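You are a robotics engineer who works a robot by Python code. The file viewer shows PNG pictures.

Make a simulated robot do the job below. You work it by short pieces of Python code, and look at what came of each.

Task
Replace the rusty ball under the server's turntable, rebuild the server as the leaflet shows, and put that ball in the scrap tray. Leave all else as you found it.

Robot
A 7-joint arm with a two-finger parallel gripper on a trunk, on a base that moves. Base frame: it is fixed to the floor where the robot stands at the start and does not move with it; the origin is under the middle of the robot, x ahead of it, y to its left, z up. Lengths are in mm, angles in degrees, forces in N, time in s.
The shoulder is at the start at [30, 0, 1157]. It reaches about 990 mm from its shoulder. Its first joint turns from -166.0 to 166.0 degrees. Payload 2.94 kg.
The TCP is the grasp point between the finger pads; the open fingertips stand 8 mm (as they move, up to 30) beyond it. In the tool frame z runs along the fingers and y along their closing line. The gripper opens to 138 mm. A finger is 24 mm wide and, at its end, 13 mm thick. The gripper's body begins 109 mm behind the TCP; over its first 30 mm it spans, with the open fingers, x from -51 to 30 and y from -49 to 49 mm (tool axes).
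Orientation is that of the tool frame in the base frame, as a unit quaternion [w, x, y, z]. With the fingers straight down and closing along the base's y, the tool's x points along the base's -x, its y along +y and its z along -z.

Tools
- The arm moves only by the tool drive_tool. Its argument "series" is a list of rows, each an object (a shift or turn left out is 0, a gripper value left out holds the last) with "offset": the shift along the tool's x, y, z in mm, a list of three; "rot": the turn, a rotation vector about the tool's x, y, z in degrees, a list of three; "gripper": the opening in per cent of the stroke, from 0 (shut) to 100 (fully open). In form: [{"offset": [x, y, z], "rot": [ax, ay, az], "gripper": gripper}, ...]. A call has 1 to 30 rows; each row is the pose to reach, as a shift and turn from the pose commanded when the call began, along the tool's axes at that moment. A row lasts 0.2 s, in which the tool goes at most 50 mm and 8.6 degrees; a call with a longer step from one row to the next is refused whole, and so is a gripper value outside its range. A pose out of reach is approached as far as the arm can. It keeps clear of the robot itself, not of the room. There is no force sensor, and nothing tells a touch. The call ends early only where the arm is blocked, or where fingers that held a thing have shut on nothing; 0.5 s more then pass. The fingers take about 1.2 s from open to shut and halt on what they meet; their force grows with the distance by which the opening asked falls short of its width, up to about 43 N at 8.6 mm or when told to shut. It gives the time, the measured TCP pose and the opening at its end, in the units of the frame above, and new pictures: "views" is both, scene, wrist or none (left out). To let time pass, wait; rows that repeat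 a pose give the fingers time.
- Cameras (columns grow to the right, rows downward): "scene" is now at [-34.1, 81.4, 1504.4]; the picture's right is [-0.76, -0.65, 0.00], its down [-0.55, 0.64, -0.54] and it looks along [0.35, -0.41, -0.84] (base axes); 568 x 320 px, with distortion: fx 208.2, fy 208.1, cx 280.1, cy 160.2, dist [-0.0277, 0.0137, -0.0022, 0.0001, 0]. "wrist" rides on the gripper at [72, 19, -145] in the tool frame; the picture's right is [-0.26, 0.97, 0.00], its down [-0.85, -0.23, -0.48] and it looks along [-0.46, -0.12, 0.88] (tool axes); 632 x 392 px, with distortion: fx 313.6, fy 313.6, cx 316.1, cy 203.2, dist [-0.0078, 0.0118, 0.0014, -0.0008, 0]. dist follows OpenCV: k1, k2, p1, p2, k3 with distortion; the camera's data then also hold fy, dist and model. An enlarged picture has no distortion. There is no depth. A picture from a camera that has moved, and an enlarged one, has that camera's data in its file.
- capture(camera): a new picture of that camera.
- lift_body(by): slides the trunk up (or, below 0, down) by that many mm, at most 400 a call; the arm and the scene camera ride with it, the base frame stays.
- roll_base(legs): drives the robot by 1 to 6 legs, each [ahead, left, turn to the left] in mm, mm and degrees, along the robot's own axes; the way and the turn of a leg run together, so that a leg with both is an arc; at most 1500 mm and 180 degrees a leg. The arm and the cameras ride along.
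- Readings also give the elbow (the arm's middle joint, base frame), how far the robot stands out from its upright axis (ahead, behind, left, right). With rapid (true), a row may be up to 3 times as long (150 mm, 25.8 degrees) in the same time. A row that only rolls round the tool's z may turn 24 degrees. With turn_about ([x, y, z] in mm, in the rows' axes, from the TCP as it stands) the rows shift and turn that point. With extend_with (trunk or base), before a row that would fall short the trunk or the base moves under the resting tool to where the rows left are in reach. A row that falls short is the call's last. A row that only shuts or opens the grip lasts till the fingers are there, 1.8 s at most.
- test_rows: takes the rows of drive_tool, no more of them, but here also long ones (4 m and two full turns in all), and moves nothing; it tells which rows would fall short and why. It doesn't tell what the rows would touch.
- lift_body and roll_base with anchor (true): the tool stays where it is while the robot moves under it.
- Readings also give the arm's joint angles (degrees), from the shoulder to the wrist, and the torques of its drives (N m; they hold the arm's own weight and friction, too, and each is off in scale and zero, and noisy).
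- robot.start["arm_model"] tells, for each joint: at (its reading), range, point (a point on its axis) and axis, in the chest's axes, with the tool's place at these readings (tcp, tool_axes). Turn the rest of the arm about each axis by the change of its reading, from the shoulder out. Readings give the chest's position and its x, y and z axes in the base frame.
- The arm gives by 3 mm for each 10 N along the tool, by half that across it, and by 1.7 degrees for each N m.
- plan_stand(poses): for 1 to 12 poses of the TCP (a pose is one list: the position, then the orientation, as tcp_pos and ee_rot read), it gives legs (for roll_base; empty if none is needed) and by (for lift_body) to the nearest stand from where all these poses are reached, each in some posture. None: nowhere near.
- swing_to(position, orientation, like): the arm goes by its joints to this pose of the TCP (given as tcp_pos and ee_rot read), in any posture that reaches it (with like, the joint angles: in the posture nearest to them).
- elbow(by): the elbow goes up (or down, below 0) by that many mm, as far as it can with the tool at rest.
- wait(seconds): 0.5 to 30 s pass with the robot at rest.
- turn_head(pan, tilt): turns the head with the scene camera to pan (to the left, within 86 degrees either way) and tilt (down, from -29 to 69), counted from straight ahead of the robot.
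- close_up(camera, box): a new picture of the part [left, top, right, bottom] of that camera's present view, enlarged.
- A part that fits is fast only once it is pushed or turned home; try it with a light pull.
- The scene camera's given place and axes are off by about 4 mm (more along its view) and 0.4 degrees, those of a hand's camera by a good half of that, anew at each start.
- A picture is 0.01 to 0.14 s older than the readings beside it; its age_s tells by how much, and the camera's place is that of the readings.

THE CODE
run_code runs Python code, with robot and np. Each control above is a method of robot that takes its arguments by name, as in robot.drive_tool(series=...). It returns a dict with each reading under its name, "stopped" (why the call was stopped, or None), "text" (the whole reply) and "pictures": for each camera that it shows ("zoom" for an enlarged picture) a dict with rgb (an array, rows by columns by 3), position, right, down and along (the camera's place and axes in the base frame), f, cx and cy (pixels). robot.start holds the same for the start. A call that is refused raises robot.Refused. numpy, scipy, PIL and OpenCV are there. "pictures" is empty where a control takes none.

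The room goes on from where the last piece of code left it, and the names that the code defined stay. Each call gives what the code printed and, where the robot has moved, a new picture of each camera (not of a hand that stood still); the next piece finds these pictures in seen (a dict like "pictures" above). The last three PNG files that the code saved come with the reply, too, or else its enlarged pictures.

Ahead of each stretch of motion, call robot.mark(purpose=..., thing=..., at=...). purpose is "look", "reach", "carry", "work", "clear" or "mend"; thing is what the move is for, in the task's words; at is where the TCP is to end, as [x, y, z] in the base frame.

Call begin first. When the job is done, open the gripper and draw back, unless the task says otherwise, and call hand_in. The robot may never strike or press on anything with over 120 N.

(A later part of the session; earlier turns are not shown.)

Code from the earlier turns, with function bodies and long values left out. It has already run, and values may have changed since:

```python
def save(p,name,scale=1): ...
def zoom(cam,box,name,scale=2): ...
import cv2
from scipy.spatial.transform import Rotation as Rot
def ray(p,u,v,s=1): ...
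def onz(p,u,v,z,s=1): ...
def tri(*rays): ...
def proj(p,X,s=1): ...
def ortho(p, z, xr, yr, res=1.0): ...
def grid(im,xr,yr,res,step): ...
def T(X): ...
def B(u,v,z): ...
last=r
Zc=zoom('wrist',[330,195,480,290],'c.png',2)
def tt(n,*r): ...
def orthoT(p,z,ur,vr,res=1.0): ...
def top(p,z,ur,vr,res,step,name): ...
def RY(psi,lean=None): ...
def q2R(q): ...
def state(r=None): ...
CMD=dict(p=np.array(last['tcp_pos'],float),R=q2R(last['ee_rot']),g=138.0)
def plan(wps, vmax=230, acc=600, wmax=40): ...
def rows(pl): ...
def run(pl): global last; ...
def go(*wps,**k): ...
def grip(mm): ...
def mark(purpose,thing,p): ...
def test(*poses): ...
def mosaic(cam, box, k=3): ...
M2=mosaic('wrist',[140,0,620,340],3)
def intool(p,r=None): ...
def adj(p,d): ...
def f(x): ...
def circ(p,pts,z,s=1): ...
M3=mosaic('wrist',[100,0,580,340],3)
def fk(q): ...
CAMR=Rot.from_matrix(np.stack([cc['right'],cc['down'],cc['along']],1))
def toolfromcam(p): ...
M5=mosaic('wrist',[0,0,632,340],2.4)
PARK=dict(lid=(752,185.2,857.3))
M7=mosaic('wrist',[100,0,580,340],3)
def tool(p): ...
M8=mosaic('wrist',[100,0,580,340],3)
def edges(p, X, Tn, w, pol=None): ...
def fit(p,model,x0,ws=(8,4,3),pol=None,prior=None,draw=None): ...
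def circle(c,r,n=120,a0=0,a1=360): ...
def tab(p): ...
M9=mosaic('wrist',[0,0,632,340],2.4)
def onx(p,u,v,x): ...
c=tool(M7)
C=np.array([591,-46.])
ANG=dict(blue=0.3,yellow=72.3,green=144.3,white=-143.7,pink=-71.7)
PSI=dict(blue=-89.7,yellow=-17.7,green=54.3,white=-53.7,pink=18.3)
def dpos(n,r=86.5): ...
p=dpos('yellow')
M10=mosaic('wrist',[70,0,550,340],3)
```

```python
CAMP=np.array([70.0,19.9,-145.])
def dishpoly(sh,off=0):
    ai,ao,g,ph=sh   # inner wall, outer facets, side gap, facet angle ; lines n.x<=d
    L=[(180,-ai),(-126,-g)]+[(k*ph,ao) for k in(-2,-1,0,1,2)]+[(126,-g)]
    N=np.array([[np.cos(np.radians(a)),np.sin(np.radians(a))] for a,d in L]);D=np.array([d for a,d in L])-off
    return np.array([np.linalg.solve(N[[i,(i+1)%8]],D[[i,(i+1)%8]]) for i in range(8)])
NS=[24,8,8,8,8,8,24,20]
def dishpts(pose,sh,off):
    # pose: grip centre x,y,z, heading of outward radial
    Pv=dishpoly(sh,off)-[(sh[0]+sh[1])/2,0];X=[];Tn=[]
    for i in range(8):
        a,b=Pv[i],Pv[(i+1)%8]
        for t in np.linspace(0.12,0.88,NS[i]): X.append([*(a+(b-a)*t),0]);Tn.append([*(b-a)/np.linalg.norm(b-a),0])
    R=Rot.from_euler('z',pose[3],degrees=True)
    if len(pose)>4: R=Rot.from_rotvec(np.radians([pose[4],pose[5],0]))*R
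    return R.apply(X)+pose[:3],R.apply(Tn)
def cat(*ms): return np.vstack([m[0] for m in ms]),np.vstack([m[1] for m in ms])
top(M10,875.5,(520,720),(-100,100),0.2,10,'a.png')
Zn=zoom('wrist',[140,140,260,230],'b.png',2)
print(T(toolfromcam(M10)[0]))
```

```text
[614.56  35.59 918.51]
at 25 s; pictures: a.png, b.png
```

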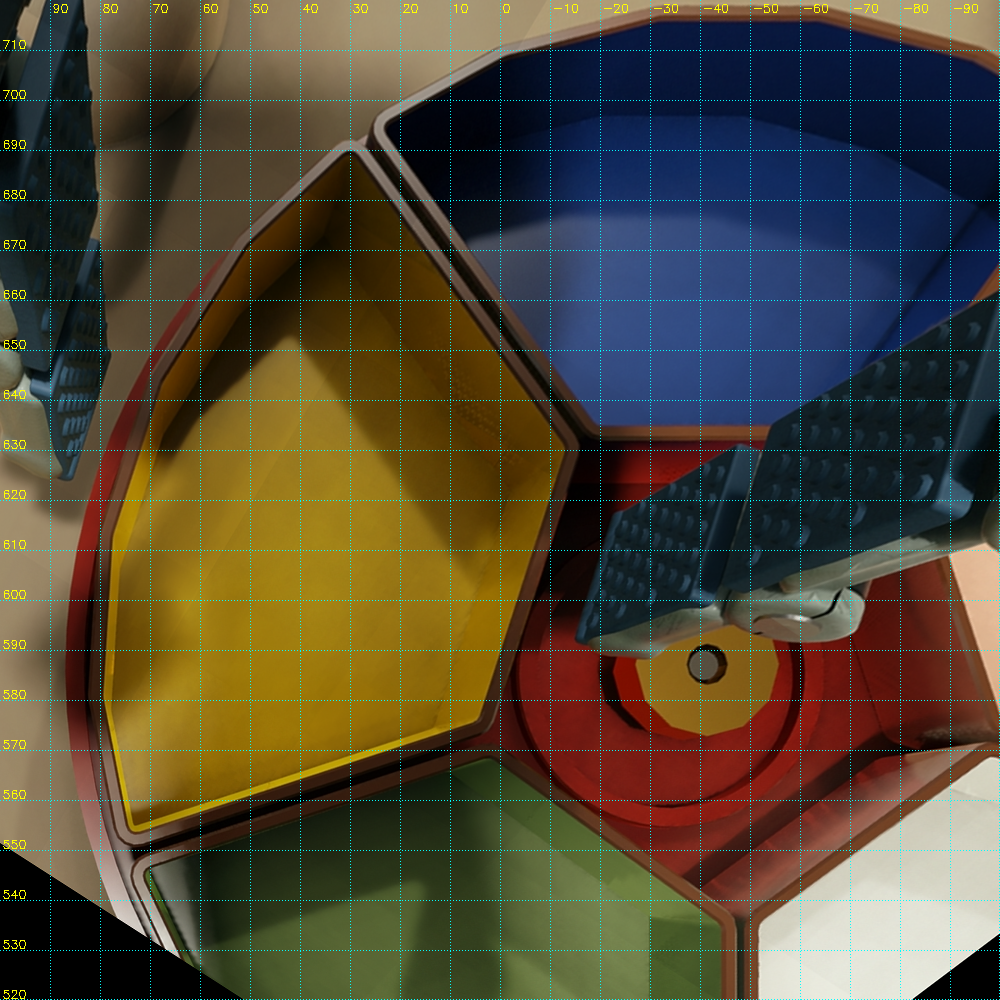

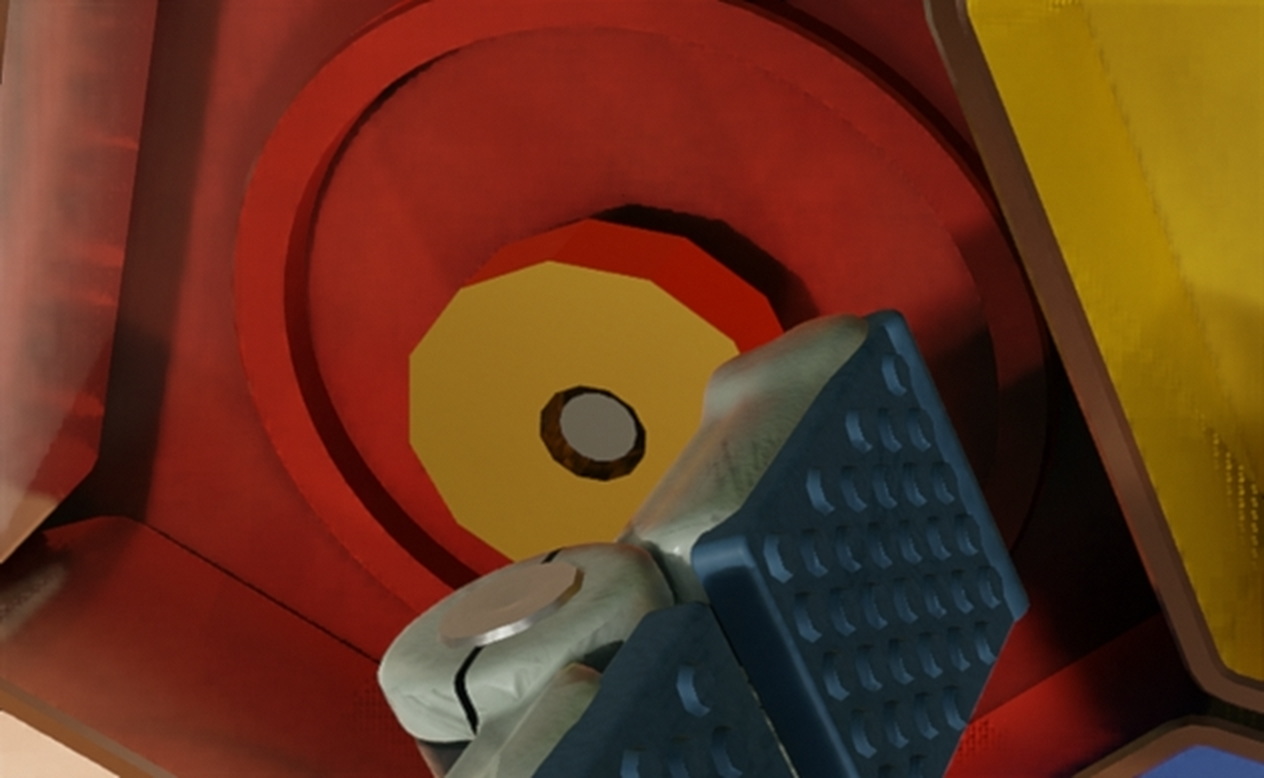

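```python
def world(p):
    # camera in the table frame, from the TCP reading and the calibrated mount
    Rc=Rot.from_matrix(np.stack([p['right'],p['down'],p['along']],1));R=Rc*CAMR.inv()
    o=dict(p);o['position']=p['tcp']+R.apply(CAMP);return tab(o)
w=world(M10)
sh0=[44.5,127.5,1.3,14.2]
def m(x):
    sh=x[3:7];pose=np.array([x[0],x[1],876,x[2]])
    return cat(dishpts(pose,sh,0),dishpts(pose,sh,x[7]))
x,s=fit(w,m,[617,36.3,72.3,*sh0,2.5],ws=(4,3,2),prior=lambda x:[(x[5]-1.3)*50],draw='a.png');print(x,s)
```

```text
[621.52  50.34  71.94  73.25 127.14   1.3   14.32   2.12] 68/216 in, med 0.12
at 25 s; pictures: a.png
```

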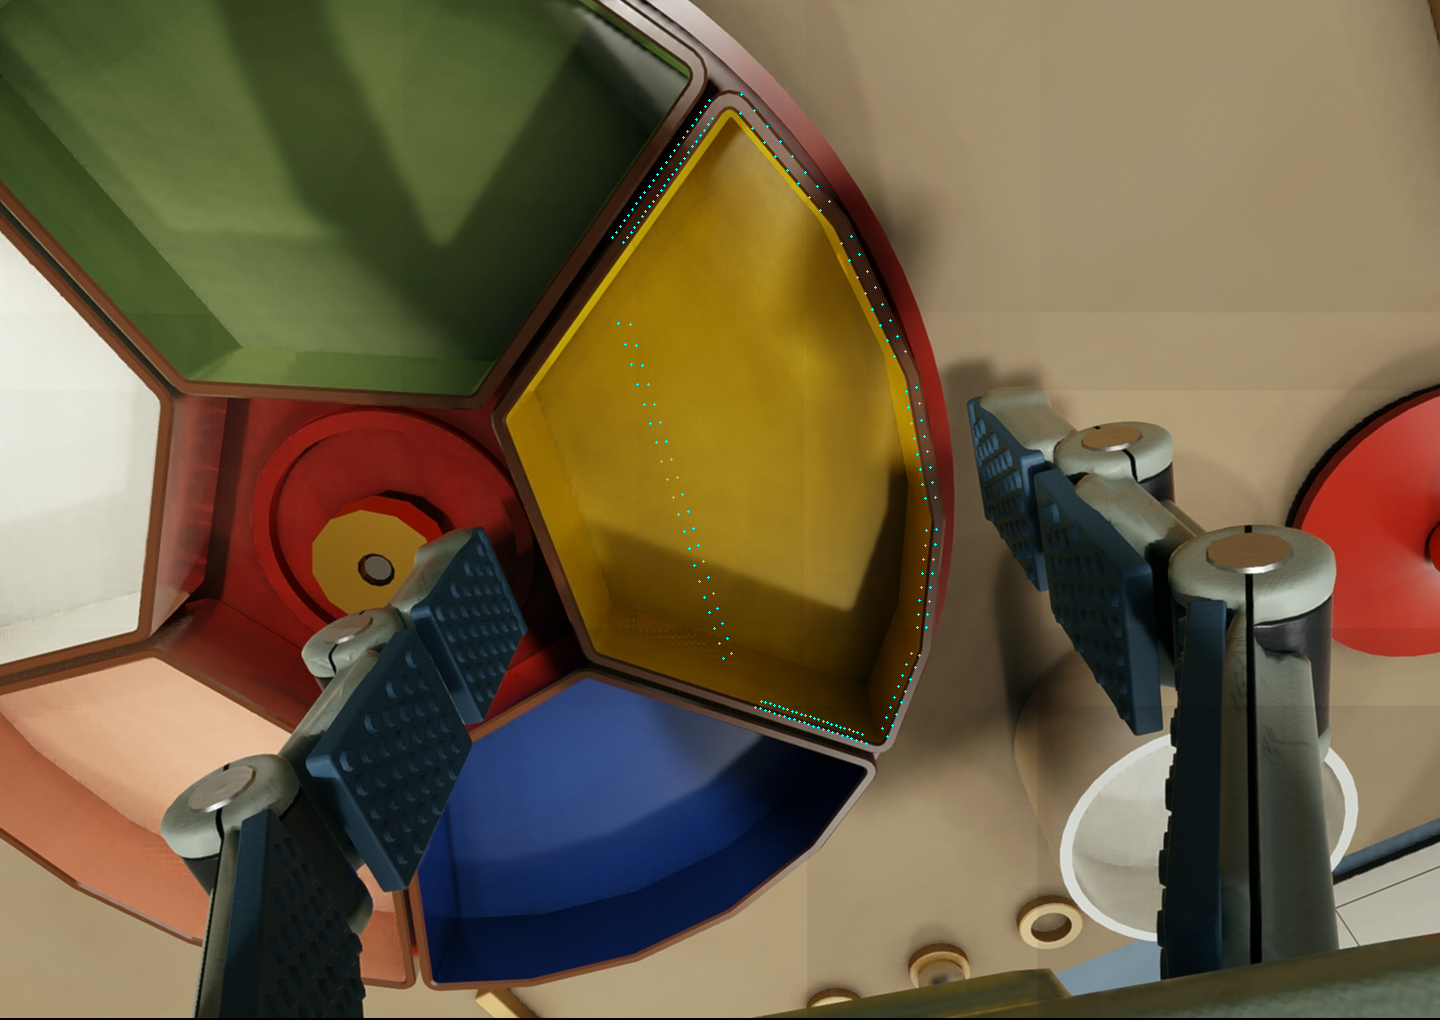

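```python
from scipy.optimize import minimize
def grads(p,sig):
    key='G%.1f'%sig
    if key not in p:
        im=cv2.GaussianBlur(np.sqrt(p['rgb'].astype(np.float32)+5),(0,0),sig)
        p[key]=(cv2.Sobel(im,cv2.CV_32F,1,0)/8,cv2.Sobel(im,cv2.CV_32F,0,1)/8)
    return p[key]
def score(p,X,Tn,shifts,sig=1.5):
    gx,gy=grads(p,sig);a=proj(p,X);t=proj(p,X+Tn*0.1)-a;t/=np.linalg.norm(t,axis=1,keepdims=True)+1e-9
    uv=proj(p,X[None]+shifts[:,None]).astype(np.float32)
    g=cv2.remap(gx,uv[...,0],uv[...,1],cv2.INTER_LINEAR)*t[None,:,1,None]-cv2.remap(gy,uv[...,0],uv[...,1],cv2.INTER_LINEAR)*t[None,:,0,None]
    return np.tanh(np.linalg.norm(g,axis=2)/0.6).mean(1)
def coarse(p,model,x0,rng=4,step=0.4,var={}):
    import itertools
    g=np.arange(-rng,rng+1e-6,step);sh=np.array([[a,b,0] for a in g for b in g]);best=(-1,None)
    for c in itertools.product(*var.values()):
        x=np.array(x0,float)
        for k,d in zip(var,c): x[k]+=d
        s=score(p,*model(x),sh);i=s.argmax()
        if s[i]>best[0]: x[:2]+=sh[i,:2];best=(s[i],x)
    return best[1]
SH=[44.5,127.5,1.3,14.3];WT=2.3
def dm(x): return cat(dishpts(x,SH,0),dishpts(x,SH,WT))
x0=coarse(w,dm,[617,36.3,876,72.3],var={2:[-2,-1,0,1,2],3:[-1,-.5,0,.5,1]});print(x0)
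def m(x): return cat(dishpts(x[:4],x[4:8],0),dishpts(x[:4],x[4:8],x[8]))
y0=np.r_[x0,SH,WT]
x,s=fit(w,m,y0,ws=(3,3,2),prior=lambda x:(x-y0)*np.array([.1,.1,20,.1,.3,.3,50,1,1]),draw='a.png');print(x,s)
# all five in the first picture from above
for Mx in(M2,M7):
  w2=world(Mx)
  for n in ANG:
    y=coarse(w2,dm,[*dpos(n),876,ANG[n]],var={3:[-1,-.5,0,.5,1]});y1,s=fit(w2,dm,y,ws=(2.5,2),prior=lambda x:(x-y)*[.3,.3,30,.3])
    a=np.radians(y1[3]);print(n,y1,s,'apex',y1[:2]-86*np.array([np.cos(a),np.sin(a)]))
```

```text
[618.6  34.3 878.   71.8]
[618.82  34.2  878.    71.94  44.83 127.78   1.3   14.61   2.45] 135/216 in, med 0.18
blue [677.44 -45.07 876.    -0.13] 82/216 in, med 0.31 apex [591.44 -44.87]
yellow [617.54  37.94 876.    72.1 ] 106/216 in, med 0.27 apex [591.11 -43.89]
green [524.39   5.33 876.   143.97] 131/216 in, med 0.34 apex [593.93 -45.26]
white [ 521.56  -95.8   876.   -143.78] 122/216 in, med 0.46 apex [590.94 -44.98]
pink [ 618.06 -126.74  876.01  -71.94] 110/216 in, med 0.40 apex [591.4  -44.97]
blue [678.05 -45.47 876.    -0.08] 108/216 in, med 0.24 apex [592.05 -45.34]
yellow [616.37  34.93 876.    72.22] 83/216 in, med 0.50 apex [590.11 -46.96]
green [523.     4.07 875.4  144.24] 102/216 in, med 0.34 apex [592.79 -46.18]
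white [ 522.85  -94.36  876.71 -144.2 ] 96/216 in, med 0.40 apex [592.59 -44.05]
pink [ 618.24 -127.18  877.63  -71.9 ] 106/216 in, med 0.31 apex [591.52 -45.43]
at 25 s; pictures: a.png
```

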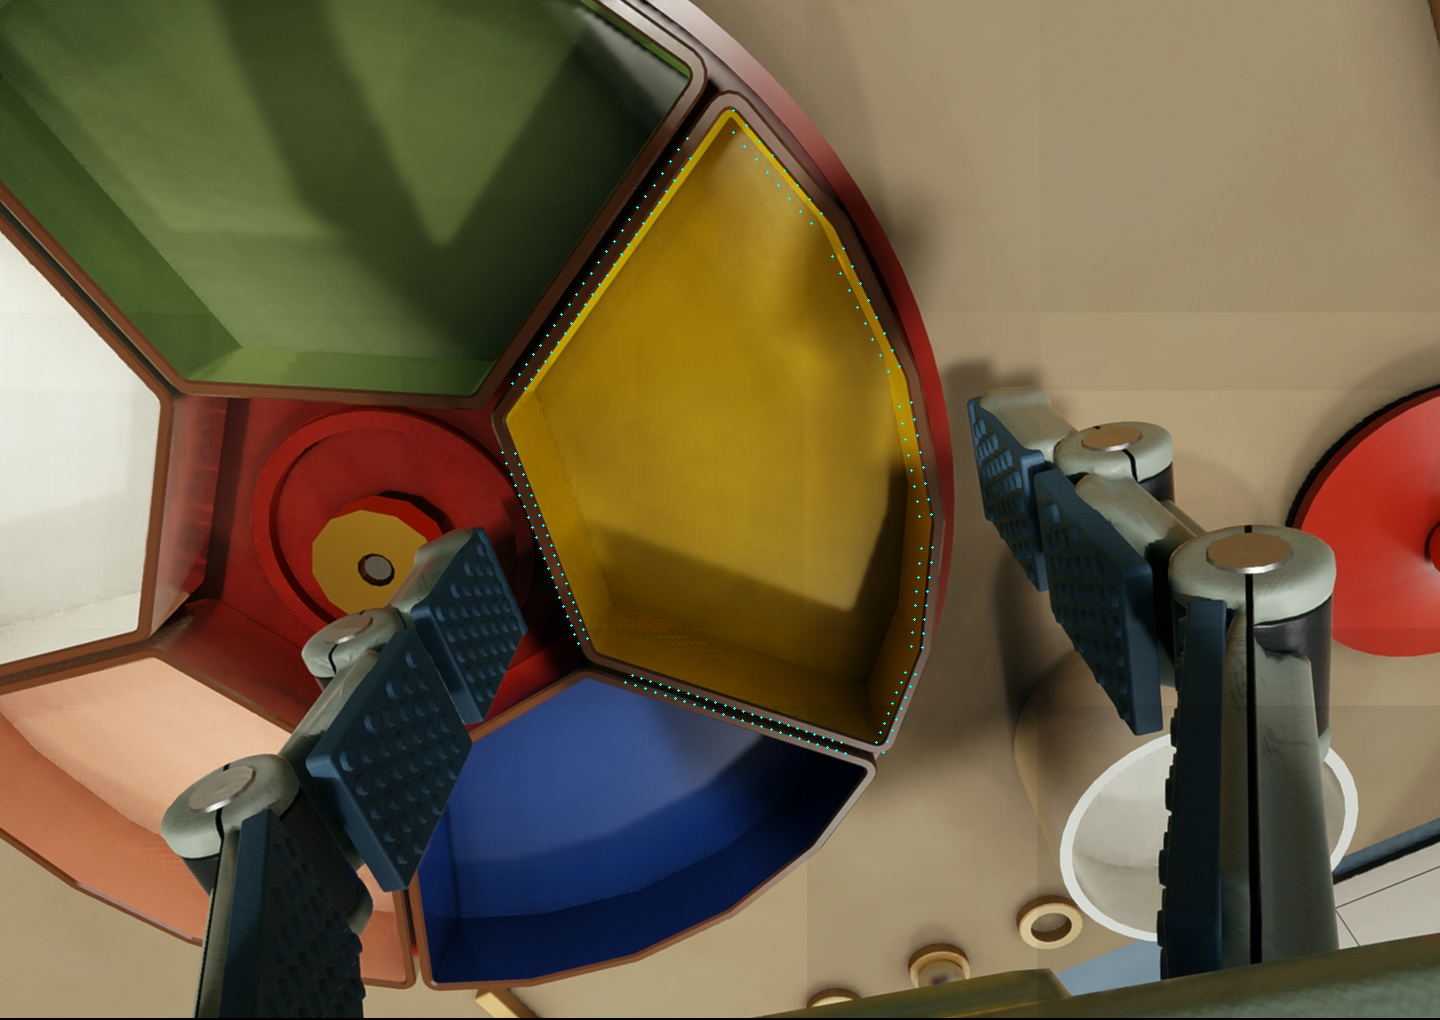

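```python
POL=dict(yellow=(0.3,0.8,-0.6),green=(-0.2,1,0),blue=(-0.6,0,0.9),white=(0,0.5,0.7),pink=(0.8,0.5,0.2))
BD=1.0
def dinner(p,pose,sh=None,wt=None,bd=None):
    X,Tn=dishpts(pose,SH if sh is None else sh,WT if wt is None else wt)
    nin=np.cross([0,0,1.],Tn);vis=((p['position']-X)*nin).sum(1)>0
    X=X.copy();X[vis,2]-=BD if bd is None else bd
    return X,Tn
def score(p,X,Tn,shifts,sig=1.5,pol=None):
    gx,gy=grads(p,sig);a=proj(p,X);t=proj(p,X+Tn*0.1)-a;t/=np.linalg.norm(t,axis=1,keepdims=True)+1e-9
    uv=proj(p,X[None]+shifts[:,None]).astype(np.float32)
    g=cv2.remap(gx,uv[...,0],uv[...,1],cv2.INTER_LINEAR)*t[None,:,1,None]-cv2.remap(gy,uv[...,0],uv[...,1],cv2.INTER_LINEAR)*t[None,:,0,None]
    m=np.linalg.norm(g,axis=2) if pol is None else g@np.array(pol,np.float32)
    return np.tanh(m/0.8).mean(1)
def coarse(p,model,x0,rng=4,step=0.4,var={},pol=None,sig=1.5):
    import itertools
    g=np.arange(-rng,rng+1e-6,step);sh=np.array([[a,b,0] for a in g for b in g]);best=(-1,None)
    for c in itertools.product(*var.values()):
        x=np.array(x0,float)
        for k,d in zip(var,c): x[k]+=d
        s=score(p,*model(x),sh,pol=pol,sig=sig);i=s.argmax()
        if s[i]>best[0]: x[:2]+=sh[i,:2];best=(s[i],x)
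    return best[1]
def fitdish(w,n,x0,zw=0.1,draw=None,rng=4,ar=1.5):
    md=lambda x:dinner(w,x)
    y=coarse(w,md,x0,rng=rng,var={2:[-2,0,2] if zw<5 else [0],3:np.arange(-ar,ar+.01,0.5)},pol=POL[n],sig=2.0)
    return fit(w,md,y,ws=(4,3,2),pol=POL[n],prior=lambda x:(x-y)*[.1,.1,zw,.1],draw=draw)
x,s=fitdish(w,'yellow',[617,36.3,877,72.3]);print(x,s)
y0=np.r_[x,SH,BD]
x,s=fit(w,lambda x:dinner(w,x[:4],x[4:8],bd=x[8]),y0,ws=(4,3,2),pol=POL['yellow'],prior=lambda x:(x-y0)*np.array([.1,.1,20,.1,.3,.3,50,1,1]),draw='a.png');print(x,s)
```

```text
[618.    36.67 878.36  72.12] 88/108 in, med 0.09
[617.99  36.67 878.36  72.11  44.5  127.49   1.3   14.46   0.99] 88/108 in, med 0.08
at 25 s; pictures: a.png
```

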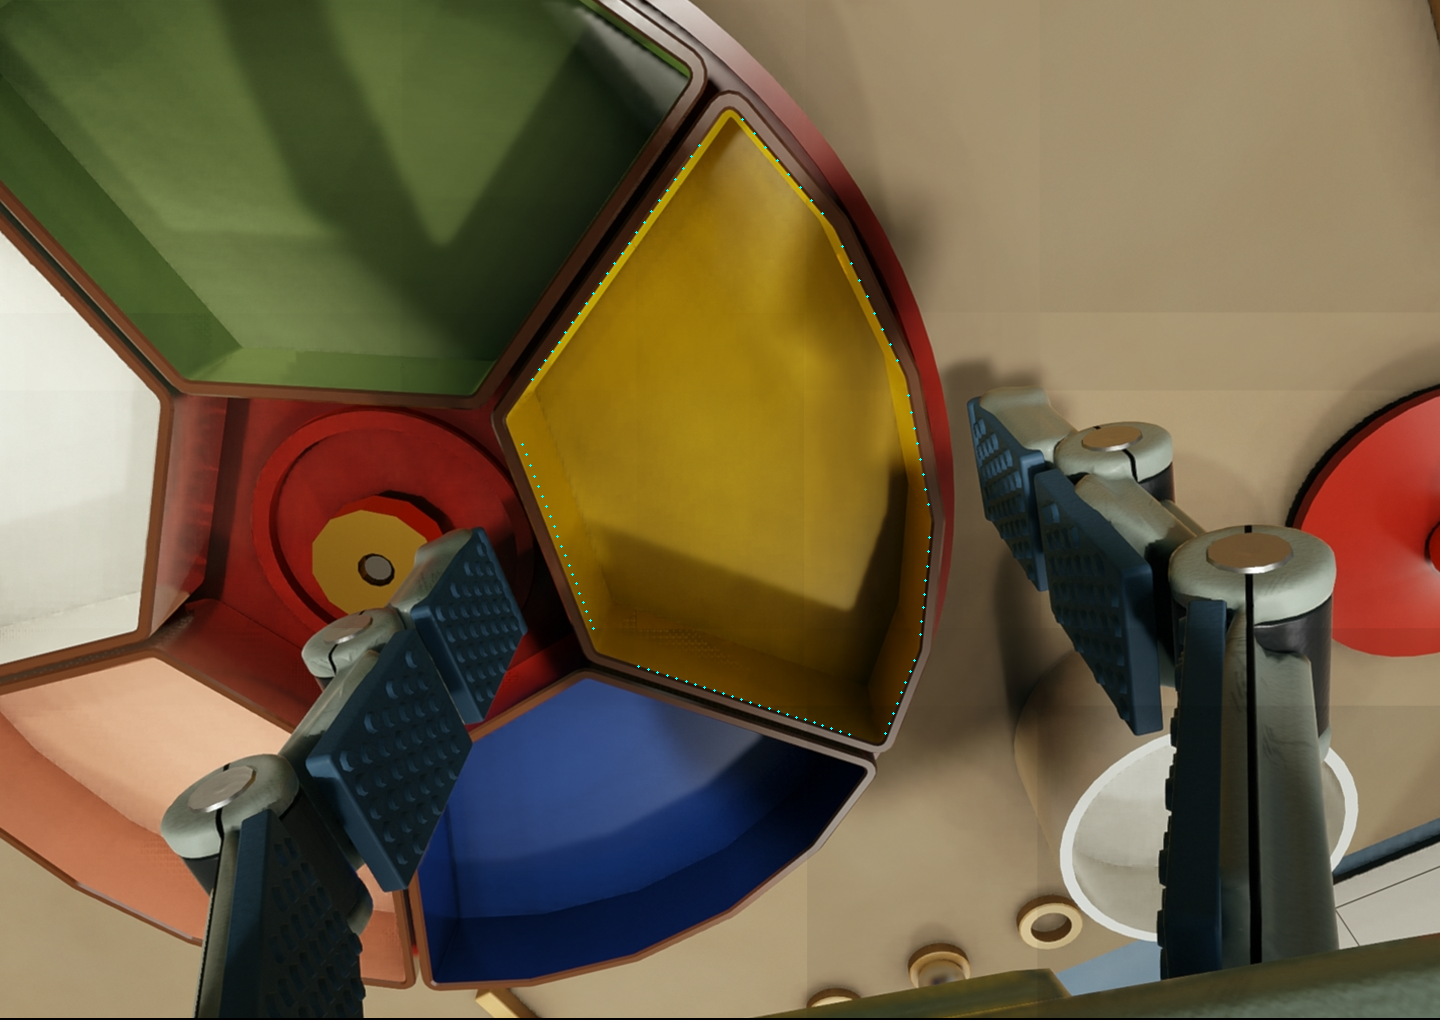

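```python
SH=[43.1,127.5,1.3,14.45]
x,s=fitdish(w,'yellow',[617,36.3,878,72.3]);print(x,s)
y0=np.r_[x,SH,BD]
x,s=fit(w,lambda x:dinner(w,x[:4],x[4:8],bd=x[8]),y0,ws=(4,3,2),pol=POL['yellow'],prior=lambda x:(x-y0)*np.array([.1,.1,20,.1,.3,.3,50,1,1]));print(x,s)
SH=list(x[4:8])
for Mx in(M2,M3,M7,M8,M10):
  w2=world(Mx);print(T(Mx['tcp']))
  for n in ANG:
    y1,s=fitdish(w2,n,[*dpos(n,85.5),876,ANG[n]],ar=0.5)
    a=np.radians(y1[3]);print('  ',n,y1,s,'apex',y1[:2]-(SH[0]+SH[1])/2*np.array([np.cos(a),np.sin(a)]))
```

```text
[617.76  35.99 878.43  72.11] 108/108 in, med 0.16
[617.73  35.95 878.43  72.12  42.94 127.45   1.3   14.47   0.99] 108/108 in, med 0.07
[ 564.05  -38.2  1007.6 ]
   blue [677.01 -44.73 876.45  -0.13] 70/108 in, med 0.14 apex [591.82 -44.53]
   yellow [616.69  35.95 878.8   72.16] 71/108 in, med 0.22 apex [590.6  -45.15]
   green [522.02   4.96 877.3  144.18] 92/108 in, med 0.10 apex [591.1  -44.89]
   white [ 522.15  -95.25  876.99 -143.87] 96/108 in, med 0.08 apex [590.96 -45.01]
   pink [ 617.3  -126.02  877.15  -72.11] 78/108 in, med 0.19 apex [591.12 -44.95]
[591.54 -48.43 941.6 ]
   blue [673.17 -44.36 878.81   0.54] 55/108 in, med 0.23 apex [587.98 -45.16]
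   yellow [615.42  35.06 877.86  72.44] 77/108 in, med 0.19 apex [589.71 -46.16]
   green [520.21   3.6  877.9  143.97] 60/108 in, med 0.28 apex [589.1  -46.51]
   white [ 521.07  -96.33  875.96 -143.81] 71/108 in, med 0.08 apex [589.82 -46.03]
   pink [ 615.5  -123.63  880.91  -71.68] 71/108 in, med 0.10 apex [588.72 -42.76]
[591.27 -45.75 940.2 ]
   blue [676.97 -45.06 878.32  -0.07] 79/108 in, med 0.13 apex [591.78 -44.95]
   yellow [616.84  35.51 879.79  72.31] 90/108 in, med 0.33 apex [590.95 -45.65]
   green [521.59   3.98 880.23 143.92] 60/108 in, med 0.30 apex [590.44 -46.19]
   white [ 522.38  -95.95  878.22 -143.86] 71/108 in, med 0.08 apex [591.18 -45.71]
   pink [ 617.53 -126.45  878.81  -72.08] 75/108 in, med 0.29 apex [591.32 -45.39]
[591.41 -46.12 908.8 ]
   blue [676.81 -45.54 878.24  -0.19] 79/108 in, med 0.13 apex [591.62 -45.26]
   yellow [616.89  35.11 879.53  72.33] 71/108 in, med 0.29 apex [591.03 -46.07]
   green [521.36   3.67 880.86 144.09] 55/108 in, med 0.04 apex [590.36 -46.3 ]
   white [ 522.29  -96.32  878.08 -143.89] 53/108 in, med 0.11 apex [591.11 -46.11]
   pink [ 617.36 -126.81  878.65  -72.12] 69/108 in, med 0.30 apex [591.21 -45.73]
[617.38  36.9  918.2 ]
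   blue [676.43 -44.4  878.61   0.3 ] 81/108 in, med 0.24 apex [591.24 -44.84]
   yellow [617.73  35.95 878.44  72.12] 108/108 in, med 0.07 apex [591.58 -45.13]
   green [525.7    4.19 877.08 144.24] 52/108 in, med 0.16 apex [594.83 -45.59]
   white [ 522.87  -94.73  878.17 -144.17] 43/108 in, med 0.12 apex [591.94 -44.86]
   pink [ 617.77 -124.77  879.02  -72.17] 50/108 in, med 0.43 apex [591.69 -43.66]
at 25 s; pictures: none, as the robot has not moved
```

```python
C=np.array([591.2,-45.5]);ANG=dict(blue=-0.1,yellow=72.15,green=144.1,white=-143.9,pink=-72.1)
PSI=dict(blue=-90.1,yellow=-17.85,green=54.1,white=-53.9,pink=17.9)
def oncyl(p,u,v,R,c=None,s=1,far=False):
    c=C if c is None else c
    o,d=ray(p,u,v,s);a=d[:2]@d[:2];b=2*(o[:2]-c)@d[:2];k=(o[:2]-c)@(o[:2]-c)-R*R
    t=(-b+(1 if far else -1)*np.sqrt(b*b-4*a*k))/(2*a);return o+d*t
w=world(M10)
for uv in[(780,100),(850,190),(905,290)]: print([round(np.linalg.norm(onz(w,*uv,z)[:2]-C),1) for z in(855,860,865)])
print(fit(w,lambda x:circle([*C,859],x[0],60,70,115),[135],ws=(6,3)))
w5=world(M5)
print(oncyl(w5,94,240,135),oncyl(w5,148,240,135),oncyl(w5,76,240,131))
print('ring top',fit(w,lambda x:cat(circle([*C,x[0]],x[1],60,150,320),circle([*C,x[0]],x[2],60,200,320)),[856,34,30],ws=(8,5,3),draw='a.png'))
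print('collar',[onz(w,376,569,z) for z in(864,866,868)])
```

```text
[np.float64(133.1), np.float64(132.9), np.float64(132.7)]
[np.float64(133.4), np.float64(133.2), np.float64(133.0)]
[np.float64(134.1), np.float64(133.7), np.float64(133.3)]
(array([134.78]), '52/60 in, med 0.43')
[673.76  61.31 859.23] [676.3   59.3  842.94] [672.73  57.04 858.58]
ring top (array([854.05,  33.44,  29.23]), '87/120 in, med 0.28')
collar [array([591.91, -46.82, 864.  ]), array([591.56, -45.59, 866.  ]), array([591.2 , -44.35, 868.  ])]
at 25 s; pictures: a.png
```

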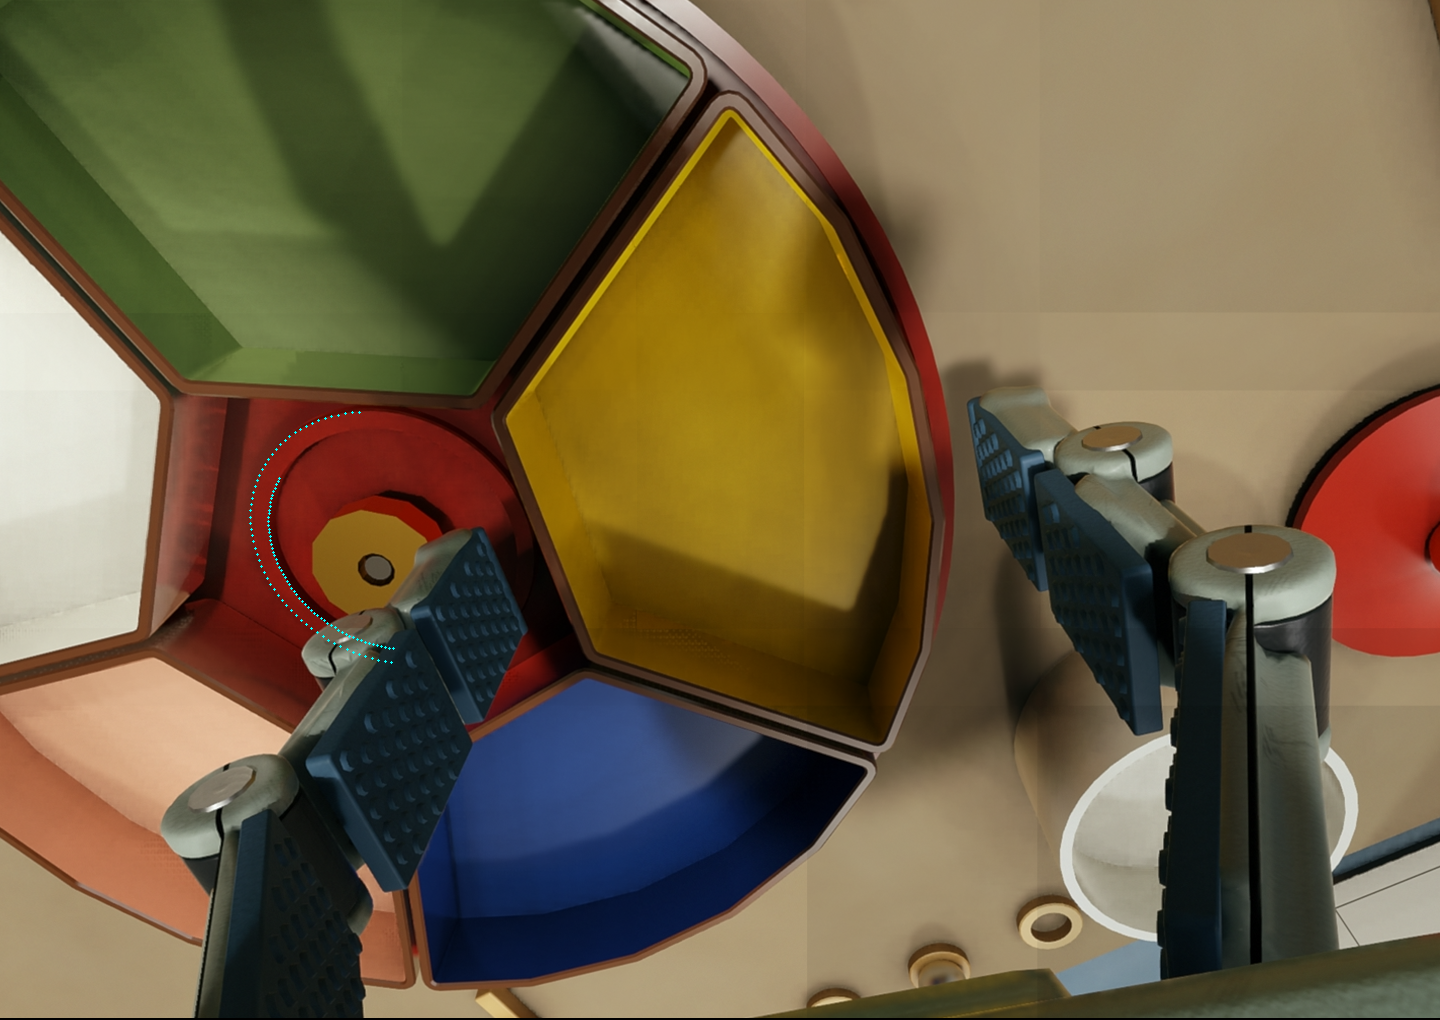

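```python
def cmdT(): return T(CMD['p'])
def readT(): return T(np.array(last['tcp_pos']))
def yawof(R): y=T(R.as_matrix()[:,1]);return np.degrees(np.arctan2(-y[0],y[1]))
def sync(): CMD['p']=np.array(last['tcp_pos'],float)
sync()
go(dict(p=(617.7,35.9,889.5),R=RY(-18.1),v=60)); grip(76)
def look(box=[70,0,550,340],k=3,name='a.png'):
    M=mosaic('wrist',box,k)
    if name: save(M,name)
    return M
M11=look();print(fitdish(world(M11),'yellow',[617.7,35.9,878,72.1],draw='a.png'))
```

```text
t 26.0 tcp [617.15  34.99 886.1 ] yaw -18.01 lean(u,v) -0.24 0.34 grip 93.9 stop None j [-31.9  39.9 -19.9 105.3  20.9  38.5  17.4] | err [-0.55 -0.91 -3.4 ] tq [0.48, -17.52, -3.19, -6.55, 0.29, 0.01, -0.13]
t 26.7 tcp [617.15  34.99 886.3 ] yaw -18.01 lean(u,v) -0.13 0.46 grip 85.2 stop None j [-31.9  39.9 -19.9 105.3  21.   38.5  17.3] | err [-0.55 -0.91 -3.2 ] tq [0.35, -17.36, -3.26, -5.95, 0.25, 0.06, -0.07]
(array([616.77,  35.21, 877.41,  72.22]), '108/108 in, med 0.09')
at 27 s; pictures: scene, wrist, a.png
```

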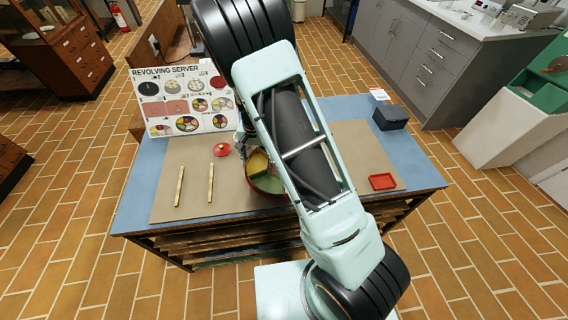

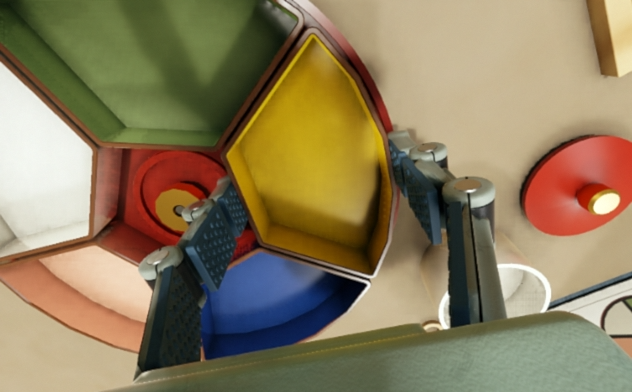

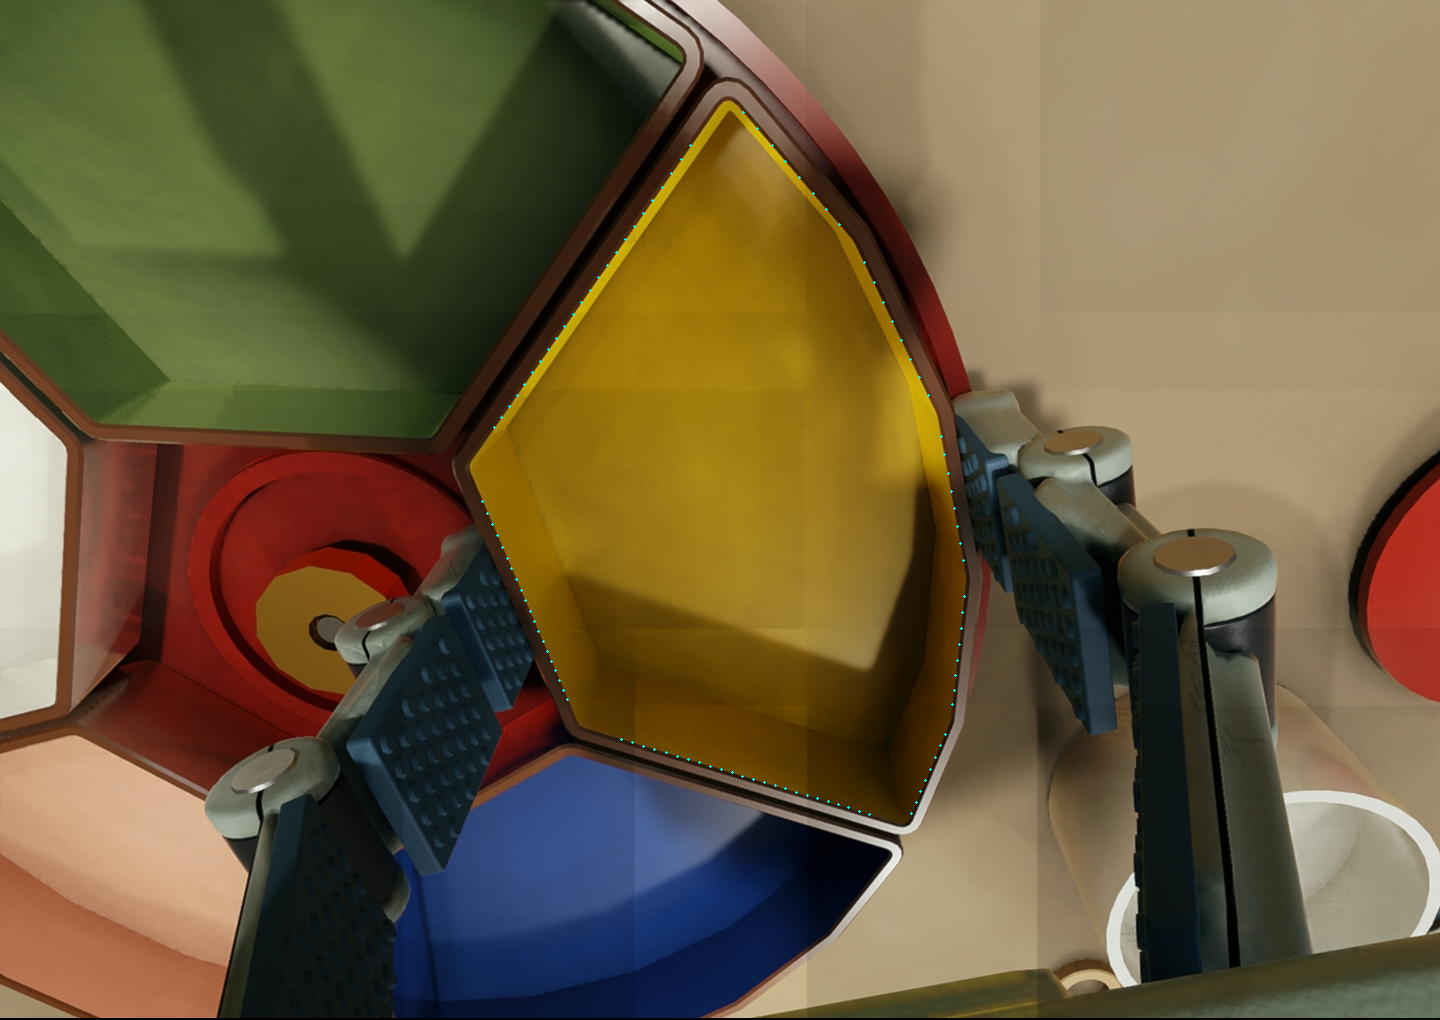

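```python
CMD['p']=CMD['p']-B(0.08,0.5,3.2)
print('tray foot',T(onz(Zc,415,290,811,2)),T(onz(Zc,1005,158,811,2)))
for z in(829,833): print([T(onz(Zc,*uv,z,2)) for uv in[(432,368),(1068,226),(1094,568),(504,688)]])
SLOT=dict(yellow=(745,-362),blue=(650,-473),white=(607,-365),pink=(668,-250),green=(527,-250))
def park(n):
    p=cmdT();s=SLOT[n]
    mark('carry',n+' dish',(*s,p[2]-40))
    go(dict(p=(p[0],p[1],p[2]+30),v=70,r=0),dict(p=(p[0],p[1],p[2]+55),r=12),dict(p=(*s,p[2]+45),R=RY(0),r=30),dict(p=(*s,p[2]-28)),dict(p=(*s,p[2]-40.5),v=40))
park('yellow')
M12=look();print(fitdish(world(M12),'yellow',[*SLOT['yellow'],838,90],draw='a.png'))
```

```text
tray foot [ 457.58 -478.56  811.  ] [ 457.92 -390.85  811.  ]
[array([ 459.09, -479.52,  829.  ]), array([ 459.05, -388.88,  829.  ]), array([ 522.66, -388.74,  829.  ]), array([ 522.33, -479.19,  829.  ])]
[array([ 456.12, -479.74,  833.  ]), array([ 456.08, -390.27,  833.  ]), array([ 518.86, -390.13,  833.  ]), array([ 518.54, -479.41,  833.  ])]
t 30.4 tcp [ 745.39 -361.59  848.4 ] yaw 0.13 lean(u,v) -0.04 0.23 grip 85.2 stop None j [ 16.   65.  -15.7  59.3  17.   57.8 -32.5] | err [0.39 0.41 2.6 ] tq [1.1, -21.63, -2.98, -6.79, 0.26, -0.2, -0.16]
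(array([ 744.99, -361.45,  839.51,   90.31]), '108/108 in, med 0.15')
at 30 s; pictures: scene, wrist, a.png
```

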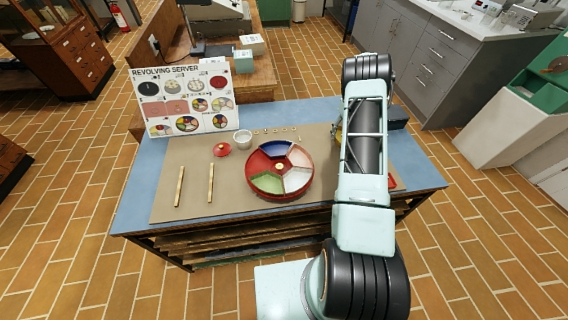

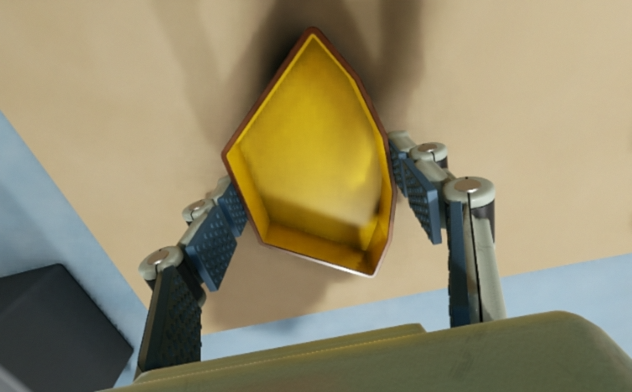

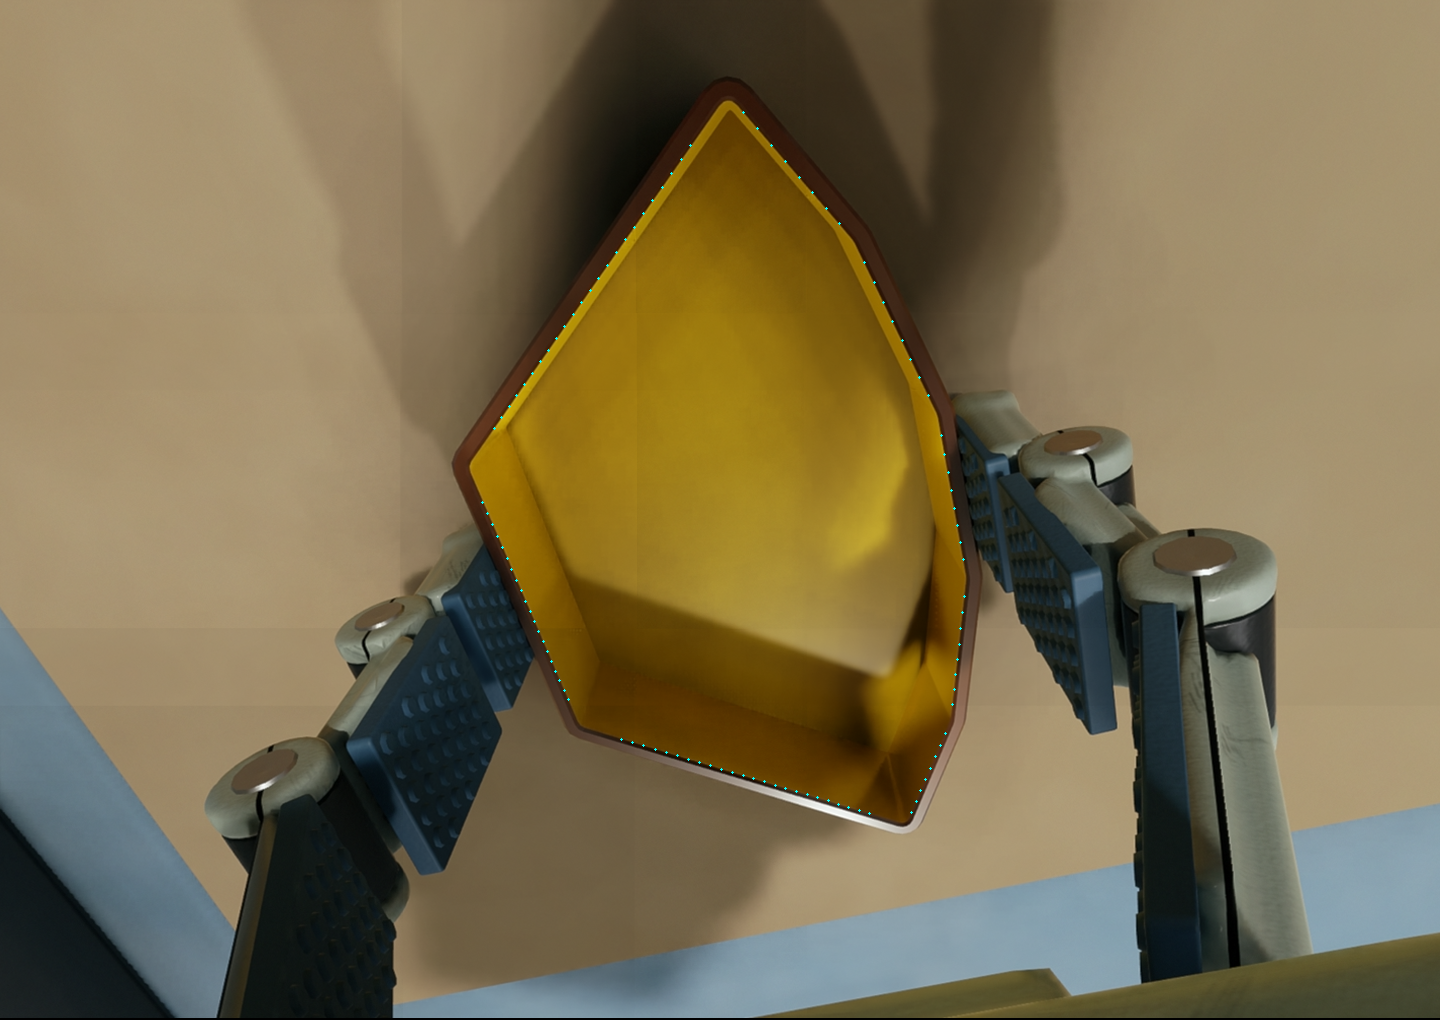

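```python
def park(n):
    p=cmdT();s=SLOT[n]
    mark('carry',n+' dish',(*s,p[2]-39.5))
    go(dict(p=(p[0],p[1],p[2]+30),v=70,r=0),dict(p=(p[0],p[1],p[2]+55),r=12),dict(p=(*s,p[2]+45),R=RY(0),r=30),dict(p=(*s,p[2]-28)),dict(p=(*s,p[2]-39.5),v=40))
def release_and_reach(prev,n):
    p=cmdT();PARK[prev]=tuple(p)
    mark('clear',prev+' dish',(p[0],p[1],900)); grip(94)
    q=dpos(n,85.2); mark('reach',n+' dish',(*q,888))
    go(dict(p=(p[0],p[1],930),r=35),dict(p=(*q,932),R=RY(PSI[n]),r=15),dict(p=(*q,912)))
    M=look(name=None);x,s=fitdish(world(M),n,[*q,878,ANG[n]],draw='a.png',rng=6,ar=3);print(x,s);return x
def inhand(M,n,x):
    d=x[:3]-T(M['tcp']);psi=yawof(toolfromcam(M)[1]);d=Rot.from_euler('z',-psi,degrees=True).apply(d)
    return np.r_[d,(x[3]-psi)%180-90]
def take(n,x,dz=10.5):
    d=x[:3]-readT();p=cmdT()+d+[0,0,dz]
    psi=yawof(CMD['R'])+((x[3]-yawof(q2R(last['ee_rot'])))%180-90)
    go(dict(p=tuple(p),R=RY(psi),v=60)); grip(76)
    M=look(name=None);y,s=fitdish(world(M),n,x,draw='a.png');print(y,s,'in hand',inhand(M,n,y));return y
xb=release_and_reach('yellow','blue')
```

```text
t 31.1 tcp [ 744.56 -362.77  844.8 ] yaw 0.13 lean(u,v) 0.07 0.25 grip 94.5 stop None j [ 16.   65.  -15.6  59.9  17.   57.3 -32.6] | err [-0.44 -0.77 -1.  ] tq [0.07, -24.17, -3.3, -7.82, 0.22, 0.02, -0.04]
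t 34.7 tcp [676.54 -44.93 911.8 ] yaw -90.10 lean(u,v) 0.00 0.00 grip 94.5 stop None j [-32.6  46.3 -37.2  95.6  34.7  50.1  70.9] | err [ 0.14  0.71 -0.2 ] tq [0.57, -18.72, -5.49, -6.2, 0.27, -0.04, -0.11]
[677.15 -45.35 877.28   0.33] 98/108 in, med 0.20
at 35 s; pictures: scene, wrist, a.png
```

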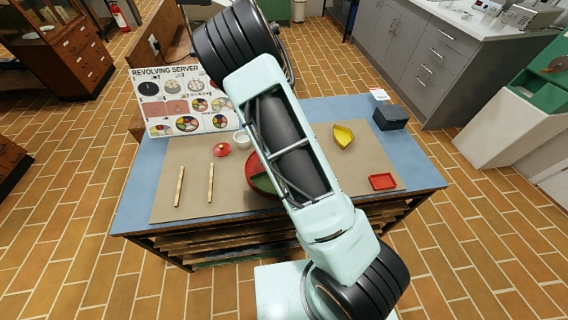

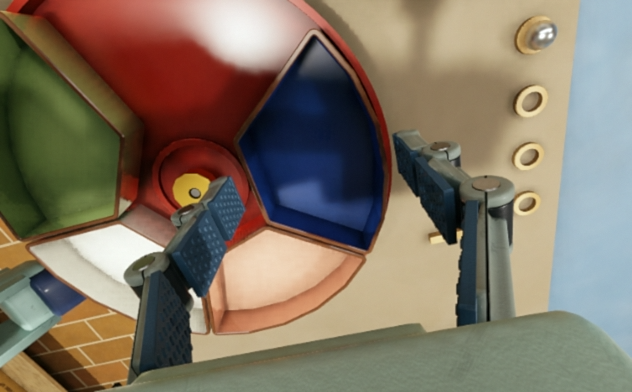

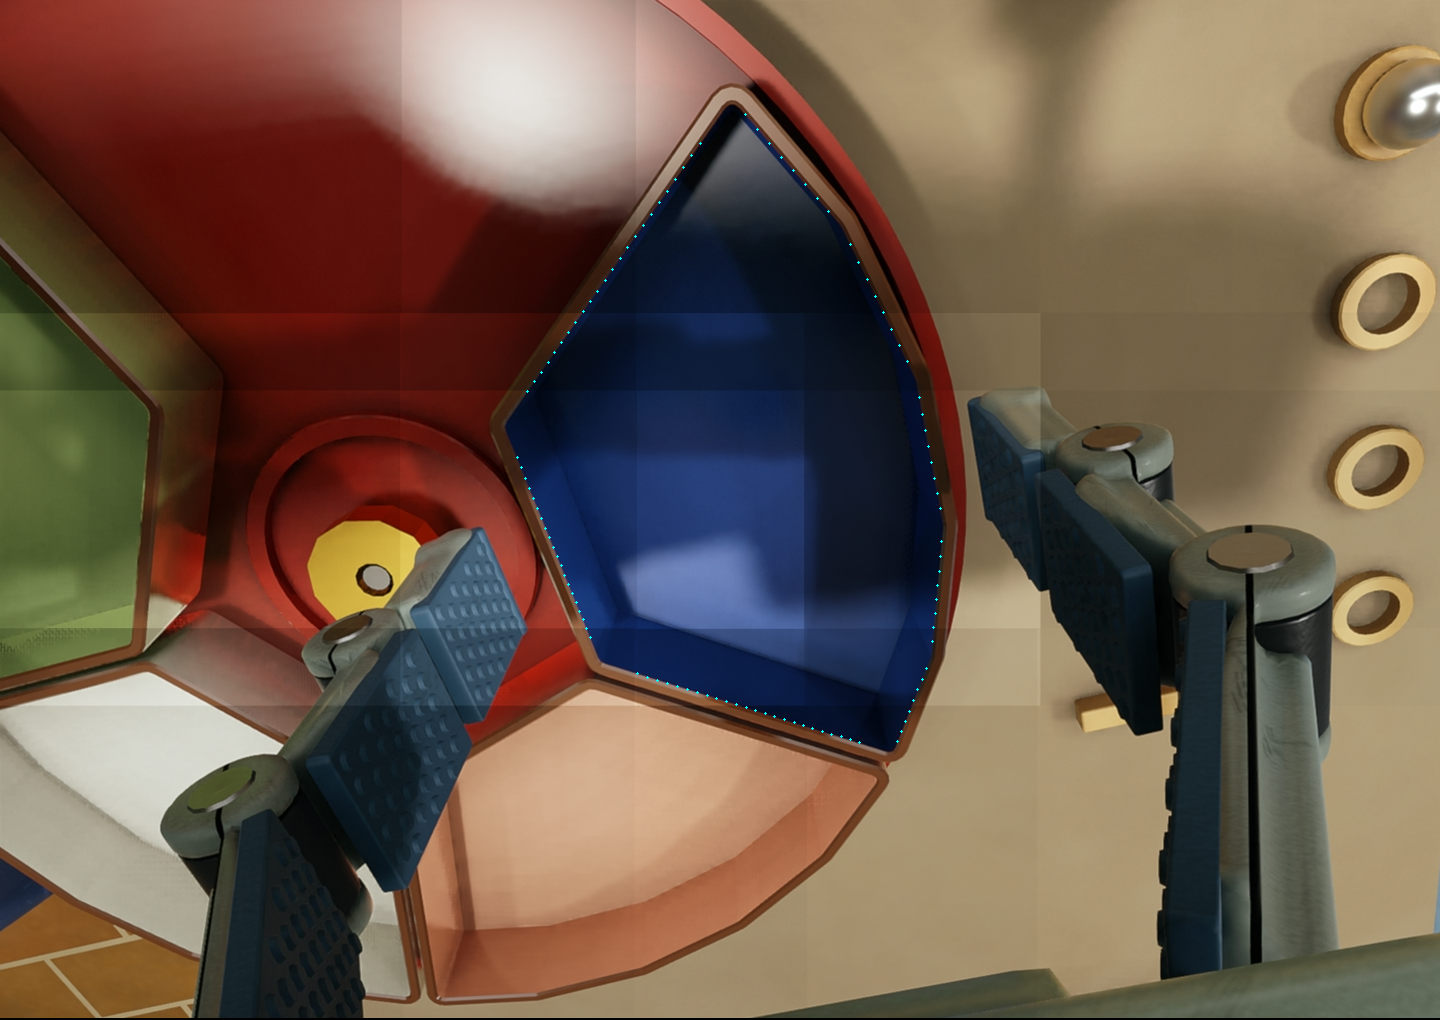

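```python
y=take('blue',xb)
assert 83<last['grip_width']<87
park('blue')
```

```text
t 35.6 tcp [676.98 -45.52 888.2 ] yaw -89.62 lean(u,v) -0.16 -0.03 grip 94.5 stop None j [-31.4  48.6 -35.4  95.4  35.9  47.9  69.5] | err [-0.03  0.55  0.22] tq [0.66, -18.56, -5.24, -6.1, 0.32, -0.03, -0.06]
t 36.3 tcp [676.98 -45.52 888.4 ] yaw -89.62 lean(u,v) -0.16 -0.03 grip 85.7 stop None j [-31.4  48.6 -35.4  95.4  35.9  47.9  69.5] | err [-0.03  0.55  0.42] tq [0.16, -18.48, -5.57, -6.49, 0.23, 0.05, -0.03]
[677.09 -46.   877.16   0.24] 96/108 in, med 0.26 in hand [  0.49   0.11 -11.24  -0.33]
t 40.5 tcp [ 650.42 -471.64  851.  ] yaw -0.09 lean(u,v) 0.25 -0.07 grip 85.7 stop None j [ 27.1  60.2 -16.8  69.5  18.4  52.7 -47.2] | err [0.42 1.36 2.52] tq [0.34, -20.31, -3.83, -7.49, 0.15, -0.12, 0.0]
at 41 s; pictures: scene, wrist, a.png
```

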